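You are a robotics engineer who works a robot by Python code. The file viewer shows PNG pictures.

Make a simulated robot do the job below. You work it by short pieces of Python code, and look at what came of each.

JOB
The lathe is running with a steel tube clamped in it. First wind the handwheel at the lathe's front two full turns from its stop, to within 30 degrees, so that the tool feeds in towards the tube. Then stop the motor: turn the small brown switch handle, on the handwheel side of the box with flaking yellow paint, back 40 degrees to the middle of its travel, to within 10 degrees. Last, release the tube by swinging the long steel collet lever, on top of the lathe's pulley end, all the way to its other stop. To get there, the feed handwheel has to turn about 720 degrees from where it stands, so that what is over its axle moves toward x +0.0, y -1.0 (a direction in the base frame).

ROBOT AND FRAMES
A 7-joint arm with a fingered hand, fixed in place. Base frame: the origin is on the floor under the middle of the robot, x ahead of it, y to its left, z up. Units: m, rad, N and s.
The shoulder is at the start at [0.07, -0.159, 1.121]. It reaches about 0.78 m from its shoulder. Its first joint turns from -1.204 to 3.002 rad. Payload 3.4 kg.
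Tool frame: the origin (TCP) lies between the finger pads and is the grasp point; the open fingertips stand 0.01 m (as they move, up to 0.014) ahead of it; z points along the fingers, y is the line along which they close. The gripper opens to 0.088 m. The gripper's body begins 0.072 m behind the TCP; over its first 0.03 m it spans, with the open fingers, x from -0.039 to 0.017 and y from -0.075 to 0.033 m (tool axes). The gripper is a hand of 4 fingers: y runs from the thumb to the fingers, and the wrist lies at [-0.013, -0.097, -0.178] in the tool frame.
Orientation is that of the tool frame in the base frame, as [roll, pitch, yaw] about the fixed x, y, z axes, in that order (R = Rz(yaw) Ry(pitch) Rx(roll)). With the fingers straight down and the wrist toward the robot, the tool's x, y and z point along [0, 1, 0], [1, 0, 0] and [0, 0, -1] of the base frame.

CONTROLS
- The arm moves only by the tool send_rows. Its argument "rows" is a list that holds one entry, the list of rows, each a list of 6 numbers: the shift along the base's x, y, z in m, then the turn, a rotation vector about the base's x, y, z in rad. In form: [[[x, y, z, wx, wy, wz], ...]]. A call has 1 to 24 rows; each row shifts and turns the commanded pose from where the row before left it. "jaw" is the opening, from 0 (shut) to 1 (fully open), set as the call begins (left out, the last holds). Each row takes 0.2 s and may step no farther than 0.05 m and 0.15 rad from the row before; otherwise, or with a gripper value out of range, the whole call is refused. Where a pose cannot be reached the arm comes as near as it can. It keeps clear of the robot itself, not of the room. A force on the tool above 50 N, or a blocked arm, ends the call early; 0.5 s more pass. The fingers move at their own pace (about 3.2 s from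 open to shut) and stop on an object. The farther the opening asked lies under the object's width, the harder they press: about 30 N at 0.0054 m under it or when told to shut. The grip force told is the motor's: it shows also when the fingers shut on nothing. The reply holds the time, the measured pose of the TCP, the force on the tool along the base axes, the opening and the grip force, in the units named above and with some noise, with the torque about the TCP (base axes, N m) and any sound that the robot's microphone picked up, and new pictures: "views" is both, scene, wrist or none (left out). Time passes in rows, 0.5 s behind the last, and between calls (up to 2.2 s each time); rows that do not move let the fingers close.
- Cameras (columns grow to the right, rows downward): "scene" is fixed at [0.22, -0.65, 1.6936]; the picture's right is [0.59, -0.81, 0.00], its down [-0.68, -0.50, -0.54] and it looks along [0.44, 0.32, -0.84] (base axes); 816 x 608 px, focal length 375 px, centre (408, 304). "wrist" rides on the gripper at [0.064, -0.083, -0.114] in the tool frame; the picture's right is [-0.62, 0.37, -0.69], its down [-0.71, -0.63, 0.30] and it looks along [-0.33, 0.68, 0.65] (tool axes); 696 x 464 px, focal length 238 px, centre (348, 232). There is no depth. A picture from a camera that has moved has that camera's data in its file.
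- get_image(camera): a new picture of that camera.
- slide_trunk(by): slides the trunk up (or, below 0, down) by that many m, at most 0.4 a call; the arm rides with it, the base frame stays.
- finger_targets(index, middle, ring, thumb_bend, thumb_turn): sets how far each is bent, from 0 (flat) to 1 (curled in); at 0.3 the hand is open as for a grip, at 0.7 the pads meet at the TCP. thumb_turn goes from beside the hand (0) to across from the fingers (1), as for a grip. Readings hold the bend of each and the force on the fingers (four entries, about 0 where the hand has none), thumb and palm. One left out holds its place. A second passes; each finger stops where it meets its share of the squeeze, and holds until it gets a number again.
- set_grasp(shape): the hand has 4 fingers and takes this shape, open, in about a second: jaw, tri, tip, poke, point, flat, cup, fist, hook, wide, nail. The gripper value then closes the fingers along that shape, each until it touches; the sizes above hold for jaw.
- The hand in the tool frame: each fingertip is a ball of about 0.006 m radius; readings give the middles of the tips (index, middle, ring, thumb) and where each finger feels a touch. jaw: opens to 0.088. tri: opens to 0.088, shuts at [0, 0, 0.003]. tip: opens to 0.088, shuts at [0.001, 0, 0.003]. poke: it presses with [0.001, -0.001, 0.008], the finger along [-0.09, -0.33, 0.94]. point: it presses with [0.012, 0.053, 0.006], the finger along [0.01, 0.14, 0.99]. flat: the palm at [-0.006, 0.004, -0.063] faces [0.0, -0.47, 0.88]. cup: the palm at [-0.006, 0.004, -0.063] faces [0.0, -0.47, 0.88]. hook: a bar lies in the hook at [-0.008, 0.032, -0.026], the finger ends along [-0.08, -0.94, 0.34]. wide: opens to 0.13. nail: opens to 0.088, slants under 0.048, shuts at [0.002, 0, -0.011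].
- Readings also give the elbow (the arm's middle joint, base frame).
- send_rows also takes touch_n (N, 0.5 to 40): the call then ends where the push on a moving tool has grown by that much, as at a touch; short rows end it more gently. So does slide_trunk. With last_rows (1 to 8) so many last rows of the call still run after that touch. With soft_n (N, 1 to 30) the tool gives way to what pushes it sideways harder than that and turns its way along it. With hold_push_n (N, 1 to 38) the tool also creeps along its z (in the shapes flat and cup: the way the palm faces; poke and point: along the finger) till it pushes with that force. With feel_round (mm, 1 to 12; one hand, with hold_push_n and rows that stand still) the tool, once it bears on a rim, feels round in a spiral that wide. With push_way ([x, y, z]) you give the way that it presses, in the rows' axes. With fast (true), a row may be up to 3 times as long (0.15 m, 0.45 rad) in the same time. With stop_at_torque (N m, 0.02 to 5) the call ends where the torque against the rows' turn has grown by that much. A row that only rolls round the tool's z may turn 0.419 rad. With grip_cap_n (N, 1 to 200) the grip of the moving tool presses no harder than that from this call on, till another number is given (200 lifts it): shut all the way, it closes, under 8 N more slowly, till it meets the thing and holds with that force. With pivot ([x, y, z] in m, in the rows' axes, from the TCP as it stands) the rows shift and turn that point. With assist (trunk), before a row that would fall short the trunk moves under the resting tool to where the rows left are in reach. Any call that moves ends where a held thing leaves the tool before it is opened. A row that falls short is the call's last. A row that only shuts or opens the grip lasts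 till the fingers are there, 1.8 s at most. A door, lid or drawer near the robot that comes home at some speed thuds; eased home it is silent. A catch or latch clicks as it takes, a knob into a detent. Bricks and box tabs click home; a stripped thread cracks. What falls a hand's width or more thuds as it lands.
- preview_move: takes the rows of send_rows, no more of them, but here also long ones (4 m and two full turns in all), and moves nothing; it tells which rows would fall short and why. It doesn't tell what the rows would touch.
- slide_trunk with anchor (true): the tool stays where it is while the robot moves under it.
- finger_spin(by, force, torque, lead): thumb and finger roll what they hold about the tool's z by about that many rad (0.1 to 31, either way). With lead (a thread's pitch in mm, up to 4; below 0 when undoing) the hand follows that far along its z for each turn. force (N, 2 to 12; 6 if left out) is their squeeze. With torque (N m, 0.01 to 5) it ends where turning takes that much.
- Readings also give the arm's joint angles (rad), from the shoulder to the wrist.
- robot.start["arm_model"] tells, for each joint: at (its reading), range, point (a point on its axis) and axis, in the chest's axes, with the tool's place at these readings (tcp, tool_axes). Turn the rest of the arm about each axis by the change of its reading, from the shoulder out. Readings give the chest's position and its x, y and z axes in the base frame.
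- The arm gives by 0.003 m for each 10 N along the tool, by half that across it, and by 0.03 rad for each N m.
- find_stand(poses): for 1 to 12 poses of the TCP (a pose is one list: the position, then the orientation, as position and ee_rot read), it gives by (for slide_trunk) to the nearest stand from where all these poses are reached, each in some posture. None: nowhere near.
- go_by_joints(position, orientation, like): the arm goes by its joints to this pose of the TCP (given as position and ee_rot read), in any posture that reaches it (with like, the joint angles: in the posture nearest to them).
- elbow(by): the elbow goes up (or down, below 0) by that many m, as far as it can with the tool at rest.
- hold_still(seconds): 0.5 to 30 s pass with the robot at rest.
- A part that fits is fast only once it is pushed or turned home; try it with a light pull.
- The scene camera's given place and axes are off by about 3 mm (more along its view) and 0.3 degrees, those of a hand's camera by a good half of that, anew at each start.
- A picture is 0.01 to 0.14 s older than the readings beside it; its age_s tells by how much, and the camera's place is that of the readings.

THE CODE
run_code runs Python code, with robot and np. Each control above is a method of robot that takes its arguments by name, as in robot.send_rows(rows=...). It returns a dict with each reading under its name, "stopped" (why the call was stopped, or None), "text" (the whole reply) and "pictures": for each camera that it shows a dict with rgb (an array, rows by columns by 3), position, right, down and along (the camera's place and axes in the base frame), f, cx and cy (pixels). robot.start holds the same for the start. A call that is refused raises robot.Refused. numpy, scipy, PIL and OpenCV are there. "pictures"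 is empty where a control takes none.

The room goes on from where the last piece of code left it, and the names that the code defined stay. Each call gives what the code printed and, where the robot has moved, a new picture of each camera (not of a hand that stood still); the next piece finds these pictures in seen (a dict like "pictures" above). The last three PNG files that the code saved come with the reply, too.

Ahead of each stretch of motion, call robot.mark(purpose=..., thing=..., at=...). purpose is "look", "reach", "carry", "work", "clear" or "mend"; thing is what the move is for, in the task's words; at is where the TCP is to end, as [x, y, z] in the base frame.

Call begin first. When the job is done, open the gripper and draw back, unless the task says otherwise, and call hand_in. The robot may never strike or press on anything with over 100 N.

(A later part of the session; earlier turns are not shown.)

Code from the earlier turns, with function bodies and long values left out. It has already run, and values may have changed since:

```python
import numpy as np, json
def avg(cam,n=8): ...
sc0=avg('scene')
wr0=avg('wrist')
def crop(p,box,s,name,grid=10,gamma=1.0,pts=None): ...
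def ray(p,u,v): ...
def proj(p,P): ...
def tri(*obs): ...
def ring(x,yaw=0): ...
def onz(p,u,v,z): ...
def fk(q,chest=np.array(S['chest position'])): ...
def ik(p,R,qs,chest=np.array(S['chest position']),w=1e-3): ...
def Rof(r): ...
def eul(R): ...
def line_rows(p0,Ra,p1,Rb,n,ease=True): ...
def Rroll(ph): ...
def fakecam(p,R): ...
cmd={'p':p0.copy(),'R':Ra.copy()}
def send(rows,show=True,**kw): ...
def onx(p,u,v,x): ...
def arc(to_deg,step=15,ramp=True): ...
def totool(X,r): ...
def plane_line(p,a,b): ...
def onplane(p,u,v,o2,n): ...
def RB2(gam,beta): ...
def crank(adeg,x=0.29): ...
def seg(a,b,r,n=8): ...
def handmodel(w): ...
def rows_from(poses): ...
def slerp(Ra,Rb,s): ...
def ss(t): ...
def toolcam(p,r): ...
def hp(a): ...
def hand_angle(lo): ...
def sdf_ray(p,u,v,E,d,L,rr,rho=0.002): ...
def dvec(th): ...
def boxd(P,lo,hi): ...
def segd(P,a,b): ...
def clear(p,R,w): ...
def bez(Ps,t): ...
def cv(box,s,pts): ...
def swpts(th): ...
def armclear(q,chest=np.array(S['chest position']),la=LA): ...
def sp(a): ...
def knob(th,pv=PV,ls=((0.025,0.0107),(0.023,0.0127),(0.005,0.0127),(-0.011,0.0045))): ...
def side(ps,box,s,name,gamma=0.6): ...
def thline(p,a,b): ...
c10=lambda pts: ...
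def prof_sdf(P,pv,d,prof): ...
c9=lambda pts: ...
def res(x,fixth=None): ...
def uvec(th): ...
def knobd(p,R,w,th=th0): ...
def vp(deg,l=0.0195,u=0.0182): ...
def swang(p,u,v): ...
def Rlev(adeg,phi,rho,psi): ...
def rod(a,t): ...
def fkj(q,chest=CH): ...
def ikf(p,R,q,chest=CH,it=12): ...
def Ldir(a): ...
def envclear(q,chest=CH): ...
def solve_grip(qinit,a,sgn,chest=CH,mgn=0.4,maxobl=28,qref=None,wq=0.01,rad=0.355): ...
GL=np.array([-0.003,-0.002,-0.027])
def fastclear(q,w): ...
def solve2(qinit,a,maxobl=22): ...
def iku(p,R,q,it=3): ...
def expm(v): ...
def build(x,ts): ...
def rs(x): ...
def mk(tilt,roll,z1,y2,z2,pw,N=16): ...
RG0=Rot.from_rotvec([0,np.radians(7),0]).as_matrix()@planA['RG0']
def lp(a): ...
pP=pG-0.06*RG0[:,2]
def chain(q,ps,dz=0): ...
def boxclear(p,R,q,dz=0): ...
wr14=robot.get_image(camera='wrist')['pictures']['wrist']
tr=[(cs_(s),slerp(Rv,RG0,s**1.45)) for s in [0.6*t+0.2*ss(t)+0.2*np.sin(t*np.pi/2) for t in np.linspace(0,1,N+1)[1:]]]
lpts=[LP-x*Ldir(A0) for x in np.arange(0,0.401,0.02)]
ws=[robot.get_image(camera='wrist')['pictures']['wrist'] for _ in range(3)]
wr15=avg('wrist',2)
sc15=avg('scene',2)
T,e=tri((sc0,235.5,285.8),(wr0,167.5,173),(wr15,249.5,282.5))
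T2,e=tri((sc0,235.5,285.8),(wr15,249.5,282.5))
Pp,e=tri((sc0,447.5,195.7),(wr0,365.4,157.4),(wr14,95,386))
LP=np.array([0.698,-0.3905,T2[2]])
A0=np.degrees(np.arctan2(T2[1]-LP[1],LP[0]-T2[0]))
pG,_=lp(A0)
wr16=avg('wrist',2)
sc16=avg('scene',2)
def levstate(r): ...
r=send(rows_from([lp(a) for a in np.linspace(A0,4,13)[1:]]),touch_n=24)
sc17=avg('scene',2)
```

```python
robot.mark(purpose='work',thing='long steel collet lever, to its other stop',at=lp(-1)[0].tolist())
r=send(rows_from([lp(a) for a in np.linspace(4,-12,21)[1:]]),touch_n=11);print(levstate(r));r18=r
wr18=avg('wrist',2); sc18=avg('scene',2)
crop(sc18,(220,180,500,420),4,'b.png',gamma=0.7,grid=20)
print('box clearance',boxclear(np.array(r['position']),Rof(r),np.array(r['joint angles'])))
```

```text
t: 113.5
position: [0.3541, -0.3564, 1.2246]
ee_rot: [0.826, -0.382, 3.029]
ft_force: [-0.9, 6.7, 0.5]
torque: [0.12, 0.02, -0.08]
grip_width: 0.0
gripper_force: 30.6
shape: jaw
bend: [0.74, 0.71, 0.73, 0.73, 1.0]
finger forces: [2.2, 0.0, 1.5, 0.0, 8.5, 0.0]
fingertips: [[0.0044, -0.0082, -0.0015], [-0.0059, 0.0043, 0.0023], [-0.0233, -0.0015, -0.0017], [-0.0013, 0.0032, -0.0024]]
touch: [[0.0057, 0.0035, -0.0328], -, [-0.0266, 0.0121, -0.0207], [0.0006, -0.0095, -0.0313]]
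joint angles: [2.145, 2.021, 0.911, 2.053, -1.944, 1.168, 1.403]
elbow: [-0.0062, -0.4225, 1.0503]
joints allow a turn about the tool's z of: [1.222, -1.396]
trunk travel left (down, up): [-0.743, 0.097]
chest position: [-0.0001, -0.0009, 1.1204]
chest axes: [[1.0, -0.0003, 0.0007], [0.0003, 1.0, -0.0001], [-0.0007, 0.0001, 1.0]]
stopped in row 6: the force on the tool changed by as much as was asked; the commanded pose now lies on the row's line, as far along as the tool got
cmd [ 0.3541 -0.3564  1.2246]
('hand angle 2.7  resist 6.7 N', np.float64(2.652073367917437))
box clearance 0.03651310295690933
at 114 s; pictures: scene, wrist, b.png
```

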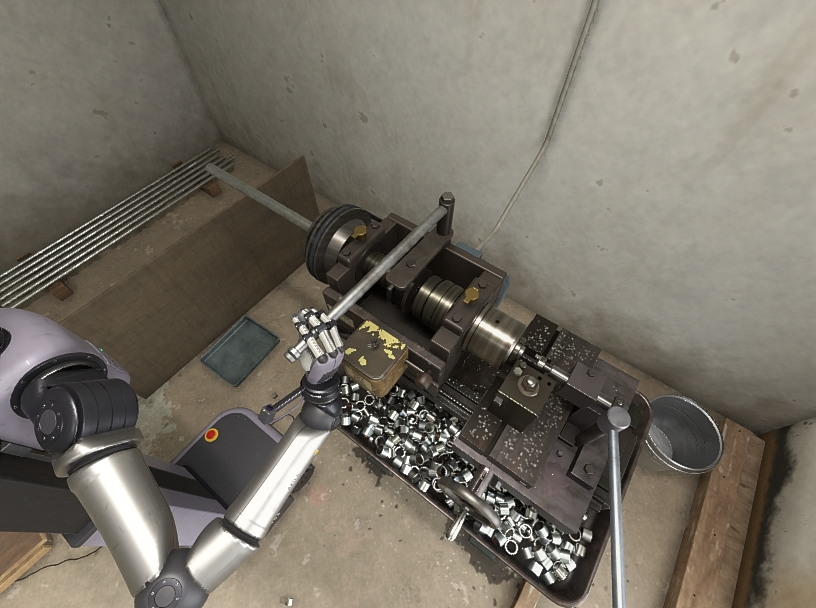

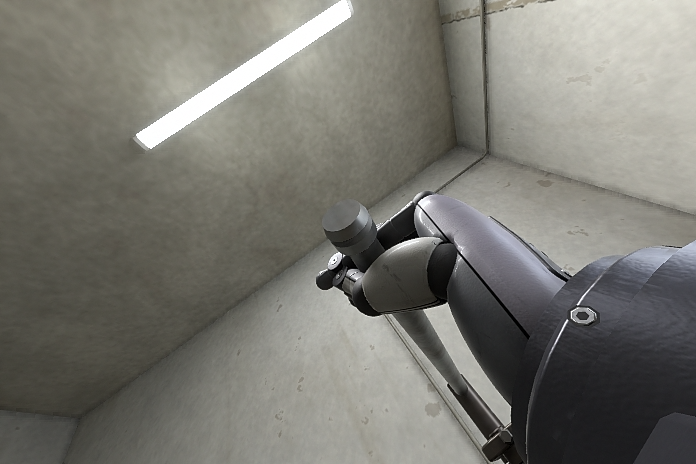

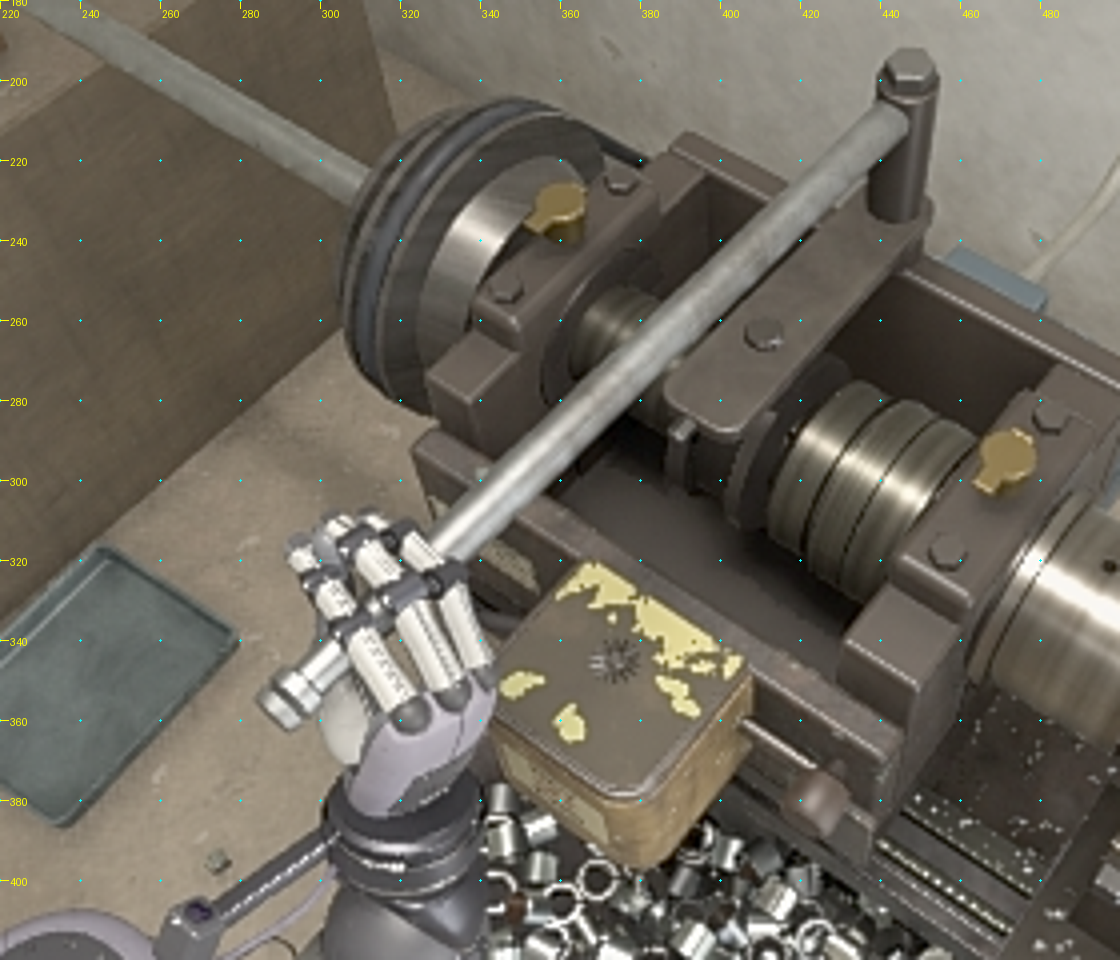

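```python
a=levstate(r18)[1]
robot.mark(purpose='work',thing='long steel collet lever, press home to its stop',at=lp(1)[0].tolist())
pa=lp(a)[0]
rows=[list(lp(x)[0]-lp(x+0.6)[0])+[0,0,0] for x in a-0.6*np.arange(1,12)]
r=send(rows,touch_n=15);print(levstate(r));r19=r
sc19=avg('scene',3)
side([sc18,sc19],(275,320,335,375),9,'a.png',0.8)
side([sc17,sc18,sc19],(380,250,440,320),7,'b.png',0.55)
```

```text
t: 115.1
position: [0.3537, -0.3572, 1.2244]
ee_rot: [0.823, -0.391, 3.027]
ft_force: [-0.4, 9.2, -1.7]
torque: [0.25, -0.04, -0.13]
grip_width: 0.0
gripper_force: 30.0
shape: jaw
bend: [0.75, 0.71, 0.73, 0.72, 1.0]
finger forces: [0.1, 0.1, 1.7, 0.1, 11.1, 0.0]
fingertips: [[0.0044, -0.0082, -0.0015], [-0.0068, 0.0043, 0.0016], [-0.0233, -0.0015, -0.0017], [-0.0007, 0.0029, -0.0021]]
touch: [-, -, [-0.027, 0.0119, -0.0209], [-0.0001, -0.0094, -0.031]]
joint angles: [2.136, 2.028, 0.92, 2.058, -1.937, 1.157, 1.405]
elbow: [-0.0105, -0.4167, 1.0527]
joints allow a turn about the tool's z of: [1.222, -1.396]
trunk travel left (down, up): [-0.743, 0.097]
chest position: [-0.0, 0.0009, 1.1202]
chest axes: [[1.0, -0.0003, 0.0003], [0.0003, 1.0, -0.001], [-0.0003, 0.001, 1.0]]
stopped in row 5: the force on the tool changed by as much as was asked; the commanded pose now lies on the row's line, as far along as the tool got
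cmd [ 0.3537 -0.3572  1.2244]
('hand angle 2.5  resist 9.2 N', np.float64(2.5325327539509))
at 115 s; pictures: scene, wrist, a.png, b.png
```

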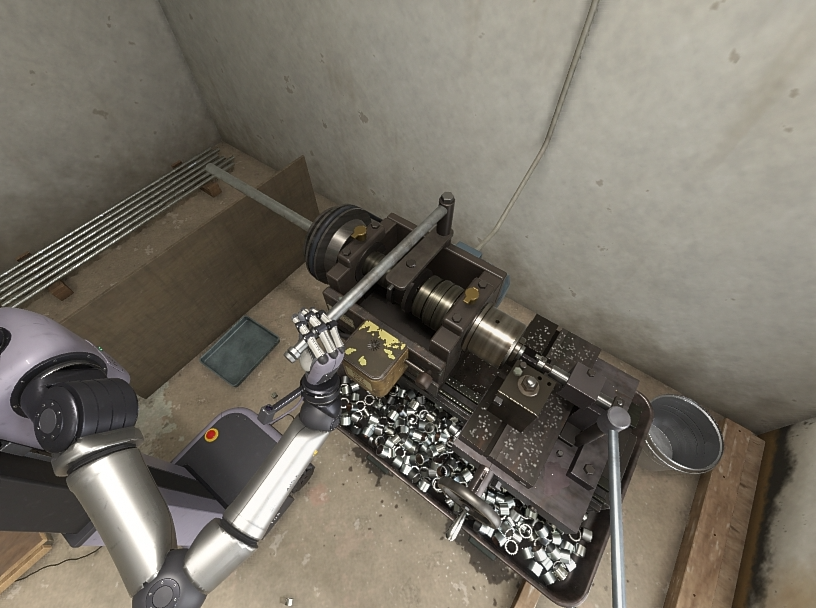

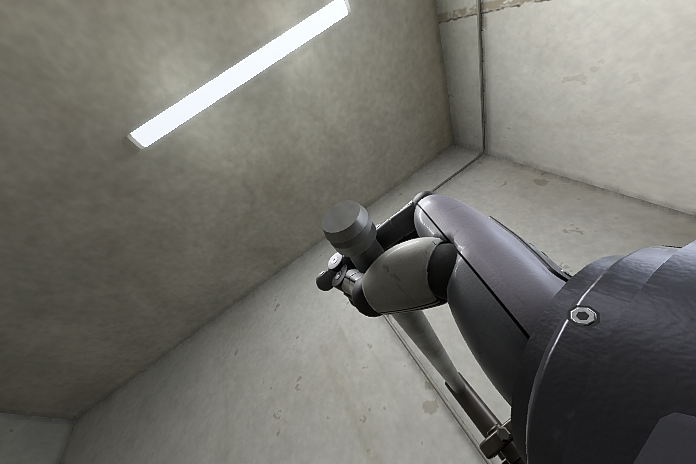

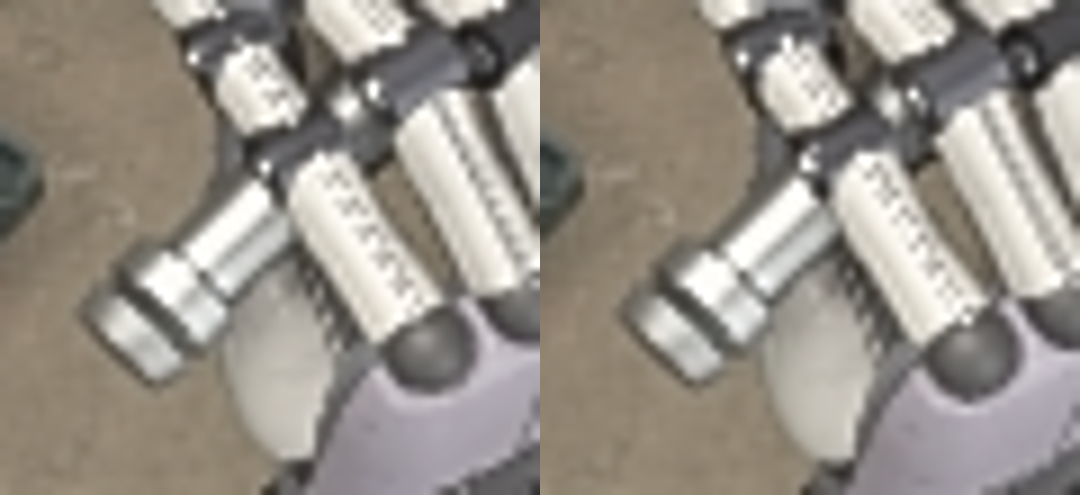

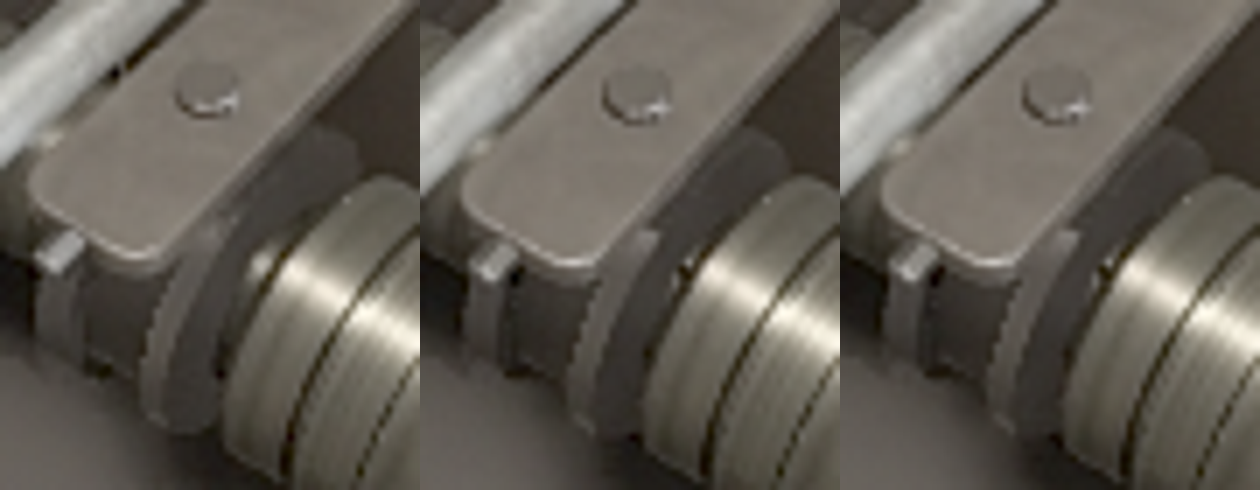

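```python
Rc=cmd['R'].copy();pc=cmd['p'].copy()
pend=pc+np.array([-0.095,-0.085,-0.055])
ctrl=[pc,pc-0.05*Rc[:,2],pc-0.085*Rc[:,2]+[-0.02,0,0],pend]
mv=[(bez(ctrl,0.4*t+0.6*ss(t)),Rc) for t in np.linspace(0,1,11)[1:]]
q=np.array(r19['joint angles']);LA=LP-0.4*Ldir(2.7);LB=LP.copy();ok=True
for i,(p,R) in enumerate(mv):
    q,e=ikf(p,R,q);Hp,Hr=handmodel(min(0.088,0.036+0.0054*i));dl=(segd(p+Hp@R.T,LA,LB)-0.011-Hr).min();db=boxclear(p,R,q);print(p,q.round(2),round(dl,3),round(db,3));ok&=db>0.02 and dl>0
rows=[[0]*6]*7+rows_from(mv)
pv=robot.preview_move(rows=[rows])['text'];print(pv)
if ok and pv.startswith('every'):
    robot.mark(purpose='clear',thing='long steel collet lever',at=pend.tolist())
    r=send(rows,jaw=1.0)
    sc20=avg('scene',4)
    side([sc19,sc20],(275,320,335,375),9,'a.png',0.8)
    side([sc0,sc20],(340,290,560,560),3,'b.png',0.7)
    side([sc15,sc20],(400,300,530,400),5,'c.png',0.7)
```

```text
[ 0.3506 -0.3631  1.2191] [ 2.13  2.04  0.91  2.05 -1.96  1.18  1.42] 0.008 0.039
[ 0.3455 -0.3715  1.2116] [ 2.11  2.06  0.91  2.03 -1.98  1.2   1.45] 0.006 0.043
[ 0.3382 -0.3816  1.2028] [ 2.1   2.08  0.91  2.   -2.01  1.23  1.5 ] 0.006 0.05
[ 0.3286 -0.3924  1.1939] [ 2.08  2.1   0.91  1.97 -2.04  1.26  1.54] 0.013 0.059
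[ 0.317  -0.4032  1.1857] [ 2.06  2.14  0.92  1.95 -2.06  1.29  1.59] 0.023 0.071
[ 0.3041 -0.4136  1.179 ] [ 2.04  2.17  0.93  1.93 -2.09  1.32  1.64] 0.033 0.08
[ 0.2905 -0.4231  1.1742] [ 2.01  2.2   0.95  1.91 -2.11  1.35  1.69] 0.043 0.092
[ 0.2775 -0.4313  1.1713] [ 1.99  2.23  0.97  1.89 -2.13  1.37  1.73] 0.054 0.105
[ 0.2664 -0.4378  1.1699] [ 1.98  2.26  0.99  1.88 -2.14  1.38  1.77] 0.064 0.116
[ 0.2587 -0.4422  1.1694] [ 1.96  2.28  1.    1.88 -2.14  1.39  1.8 ] 0.071 0.124
every row is in reach
fingertips at the last pose, as now bent (base frame): [[0.253, -0.443, 1.162], [0.265, -0.451, 1.169], [0.279, -0.452, 1.156], [0.259, -0.452, 1.167]]
t: 122.7
position: [0.2592, -0.4485, 1.1656]
ee_rot: [0.825, -0.39, 3.039]
ft_force: [-0.2, -0.1, 0.9]
torque: [0.02, -0.02, 0.0]
grip_width: 0.0804
gripper_force: 0.1
shape: jaw
bend: [0.31, 0.29, 0.3, 0.34, 0.97]
finger forces: [0.0, 0.0, 0.0, 0.0, 0.1, 0.0]
fingertips: [[0.0062, 0.0499, 0.0019], [-0.0091, 0.0507, 0.0045], [-0.0229, 0.0505, -0.0007], [0.0002, -0.0502, 0.0003]]
joint angles: [1.965, 2.264, 0.998, 1.847, -2.147, 1.407, 1.817]
elbow: [-0.0725, -0.3885, 1.0439]
joints allow a turn about the tool's z of: [1.222, -1.571]
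trunk travel left (down, up): [-0.743, 0.097]
chest position: [-0.0001, -0.0018, 1.1204]
chest axes: [[1.0, 0.0, 0.0006], [0.0, 1.0, 0.0019], [-0.0006, -0.0019, 1.0]]
cmd [ 0.2587 -0.4422  1.1694]
at 123 s; pictures: scene, wrist, a.png, b.png, c.png
```

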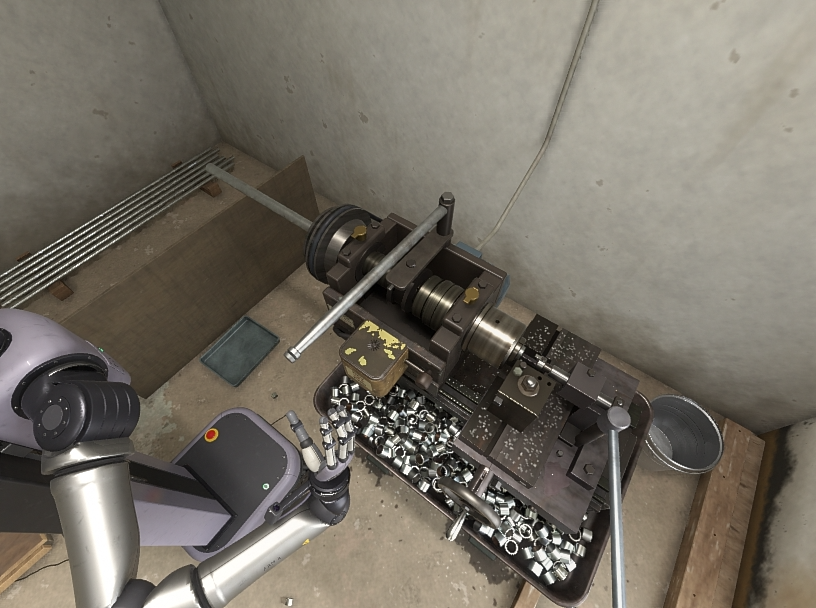

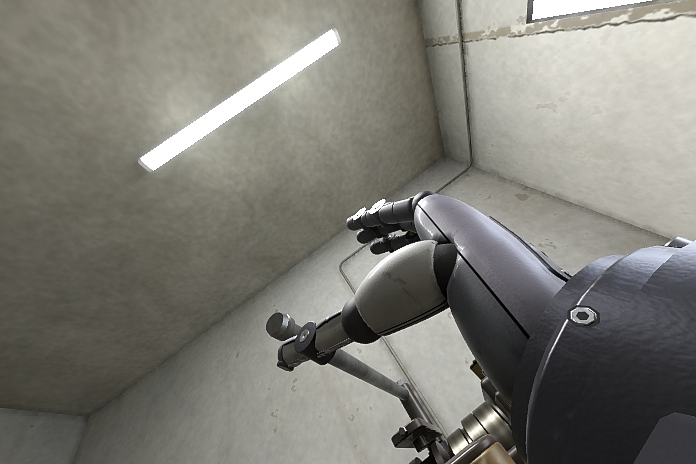

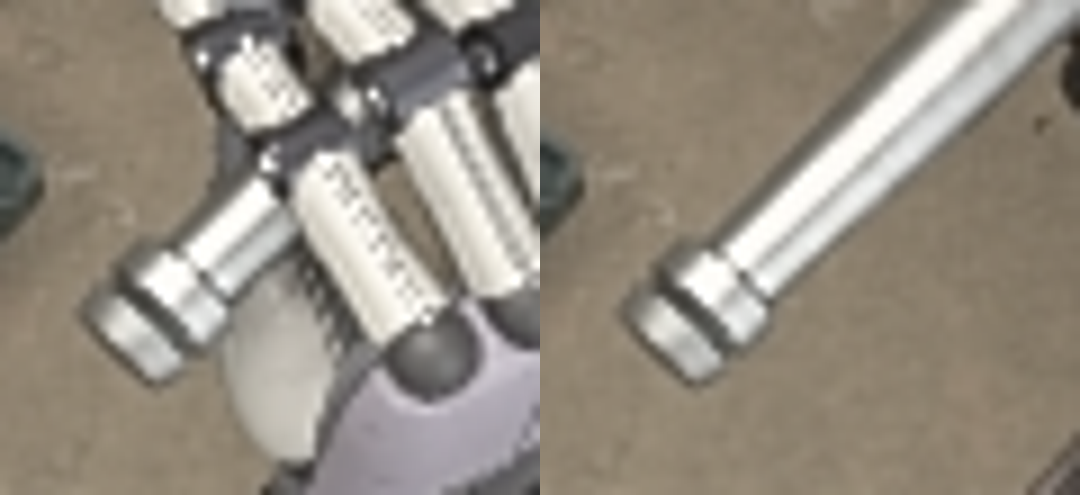

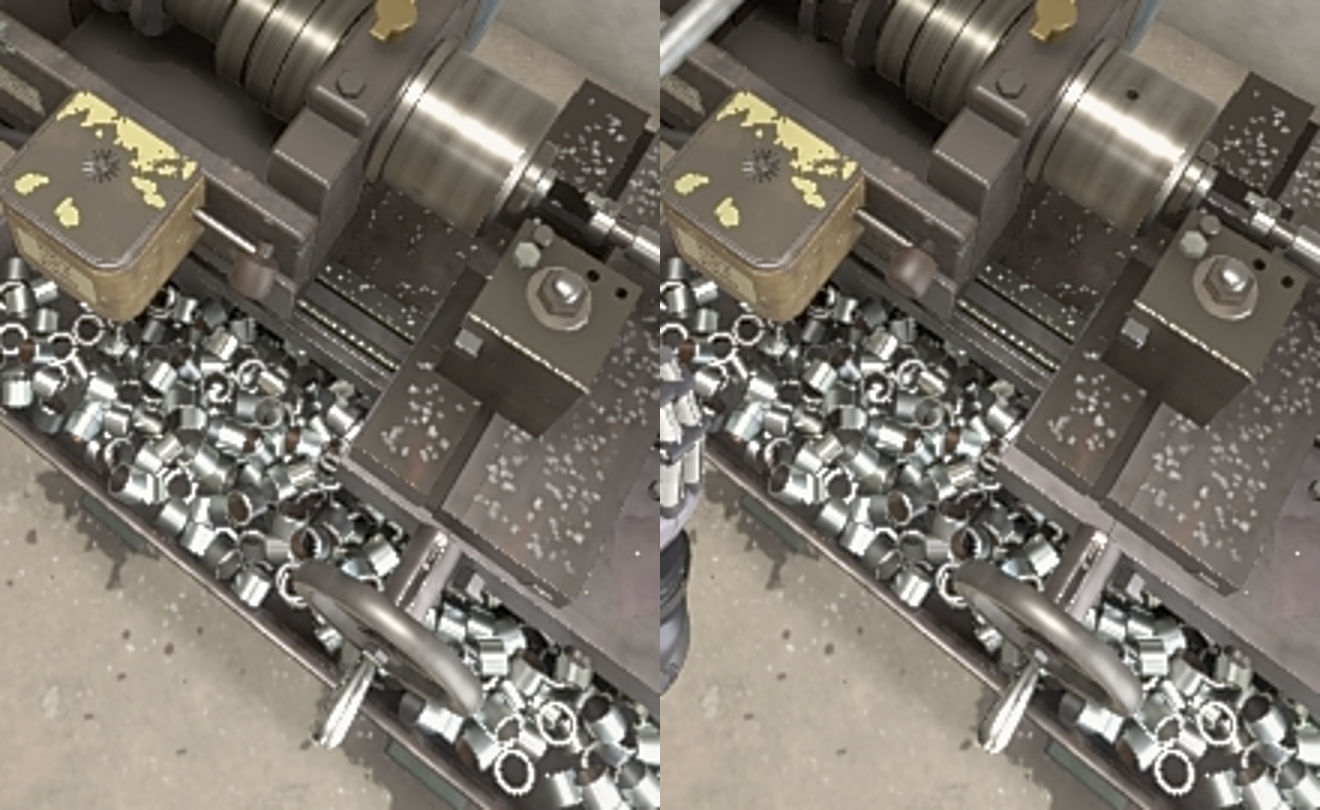

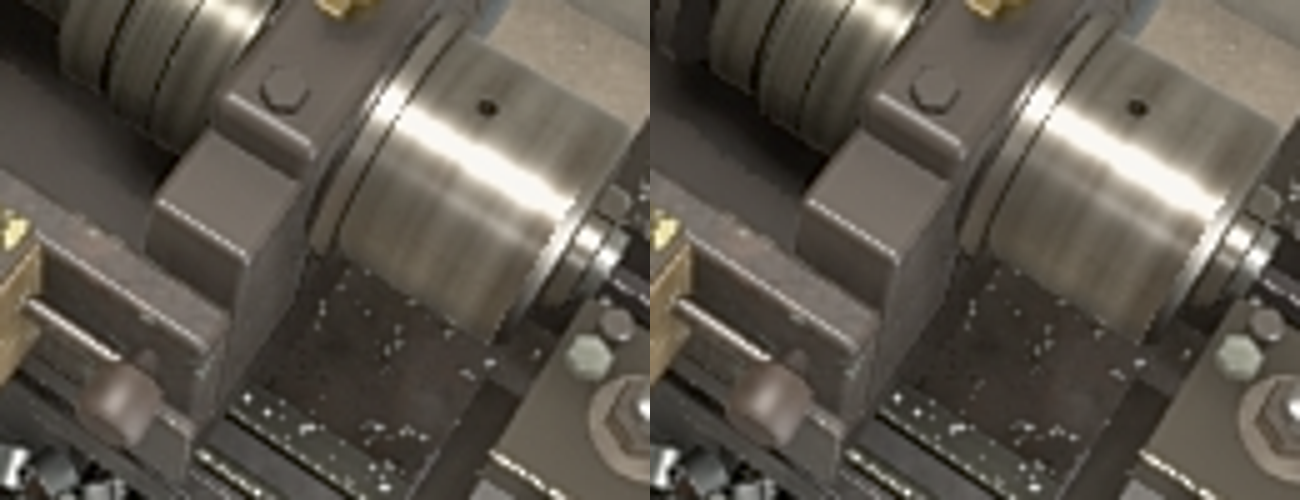

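Request:
hand_in()

```text
Handed in.
```

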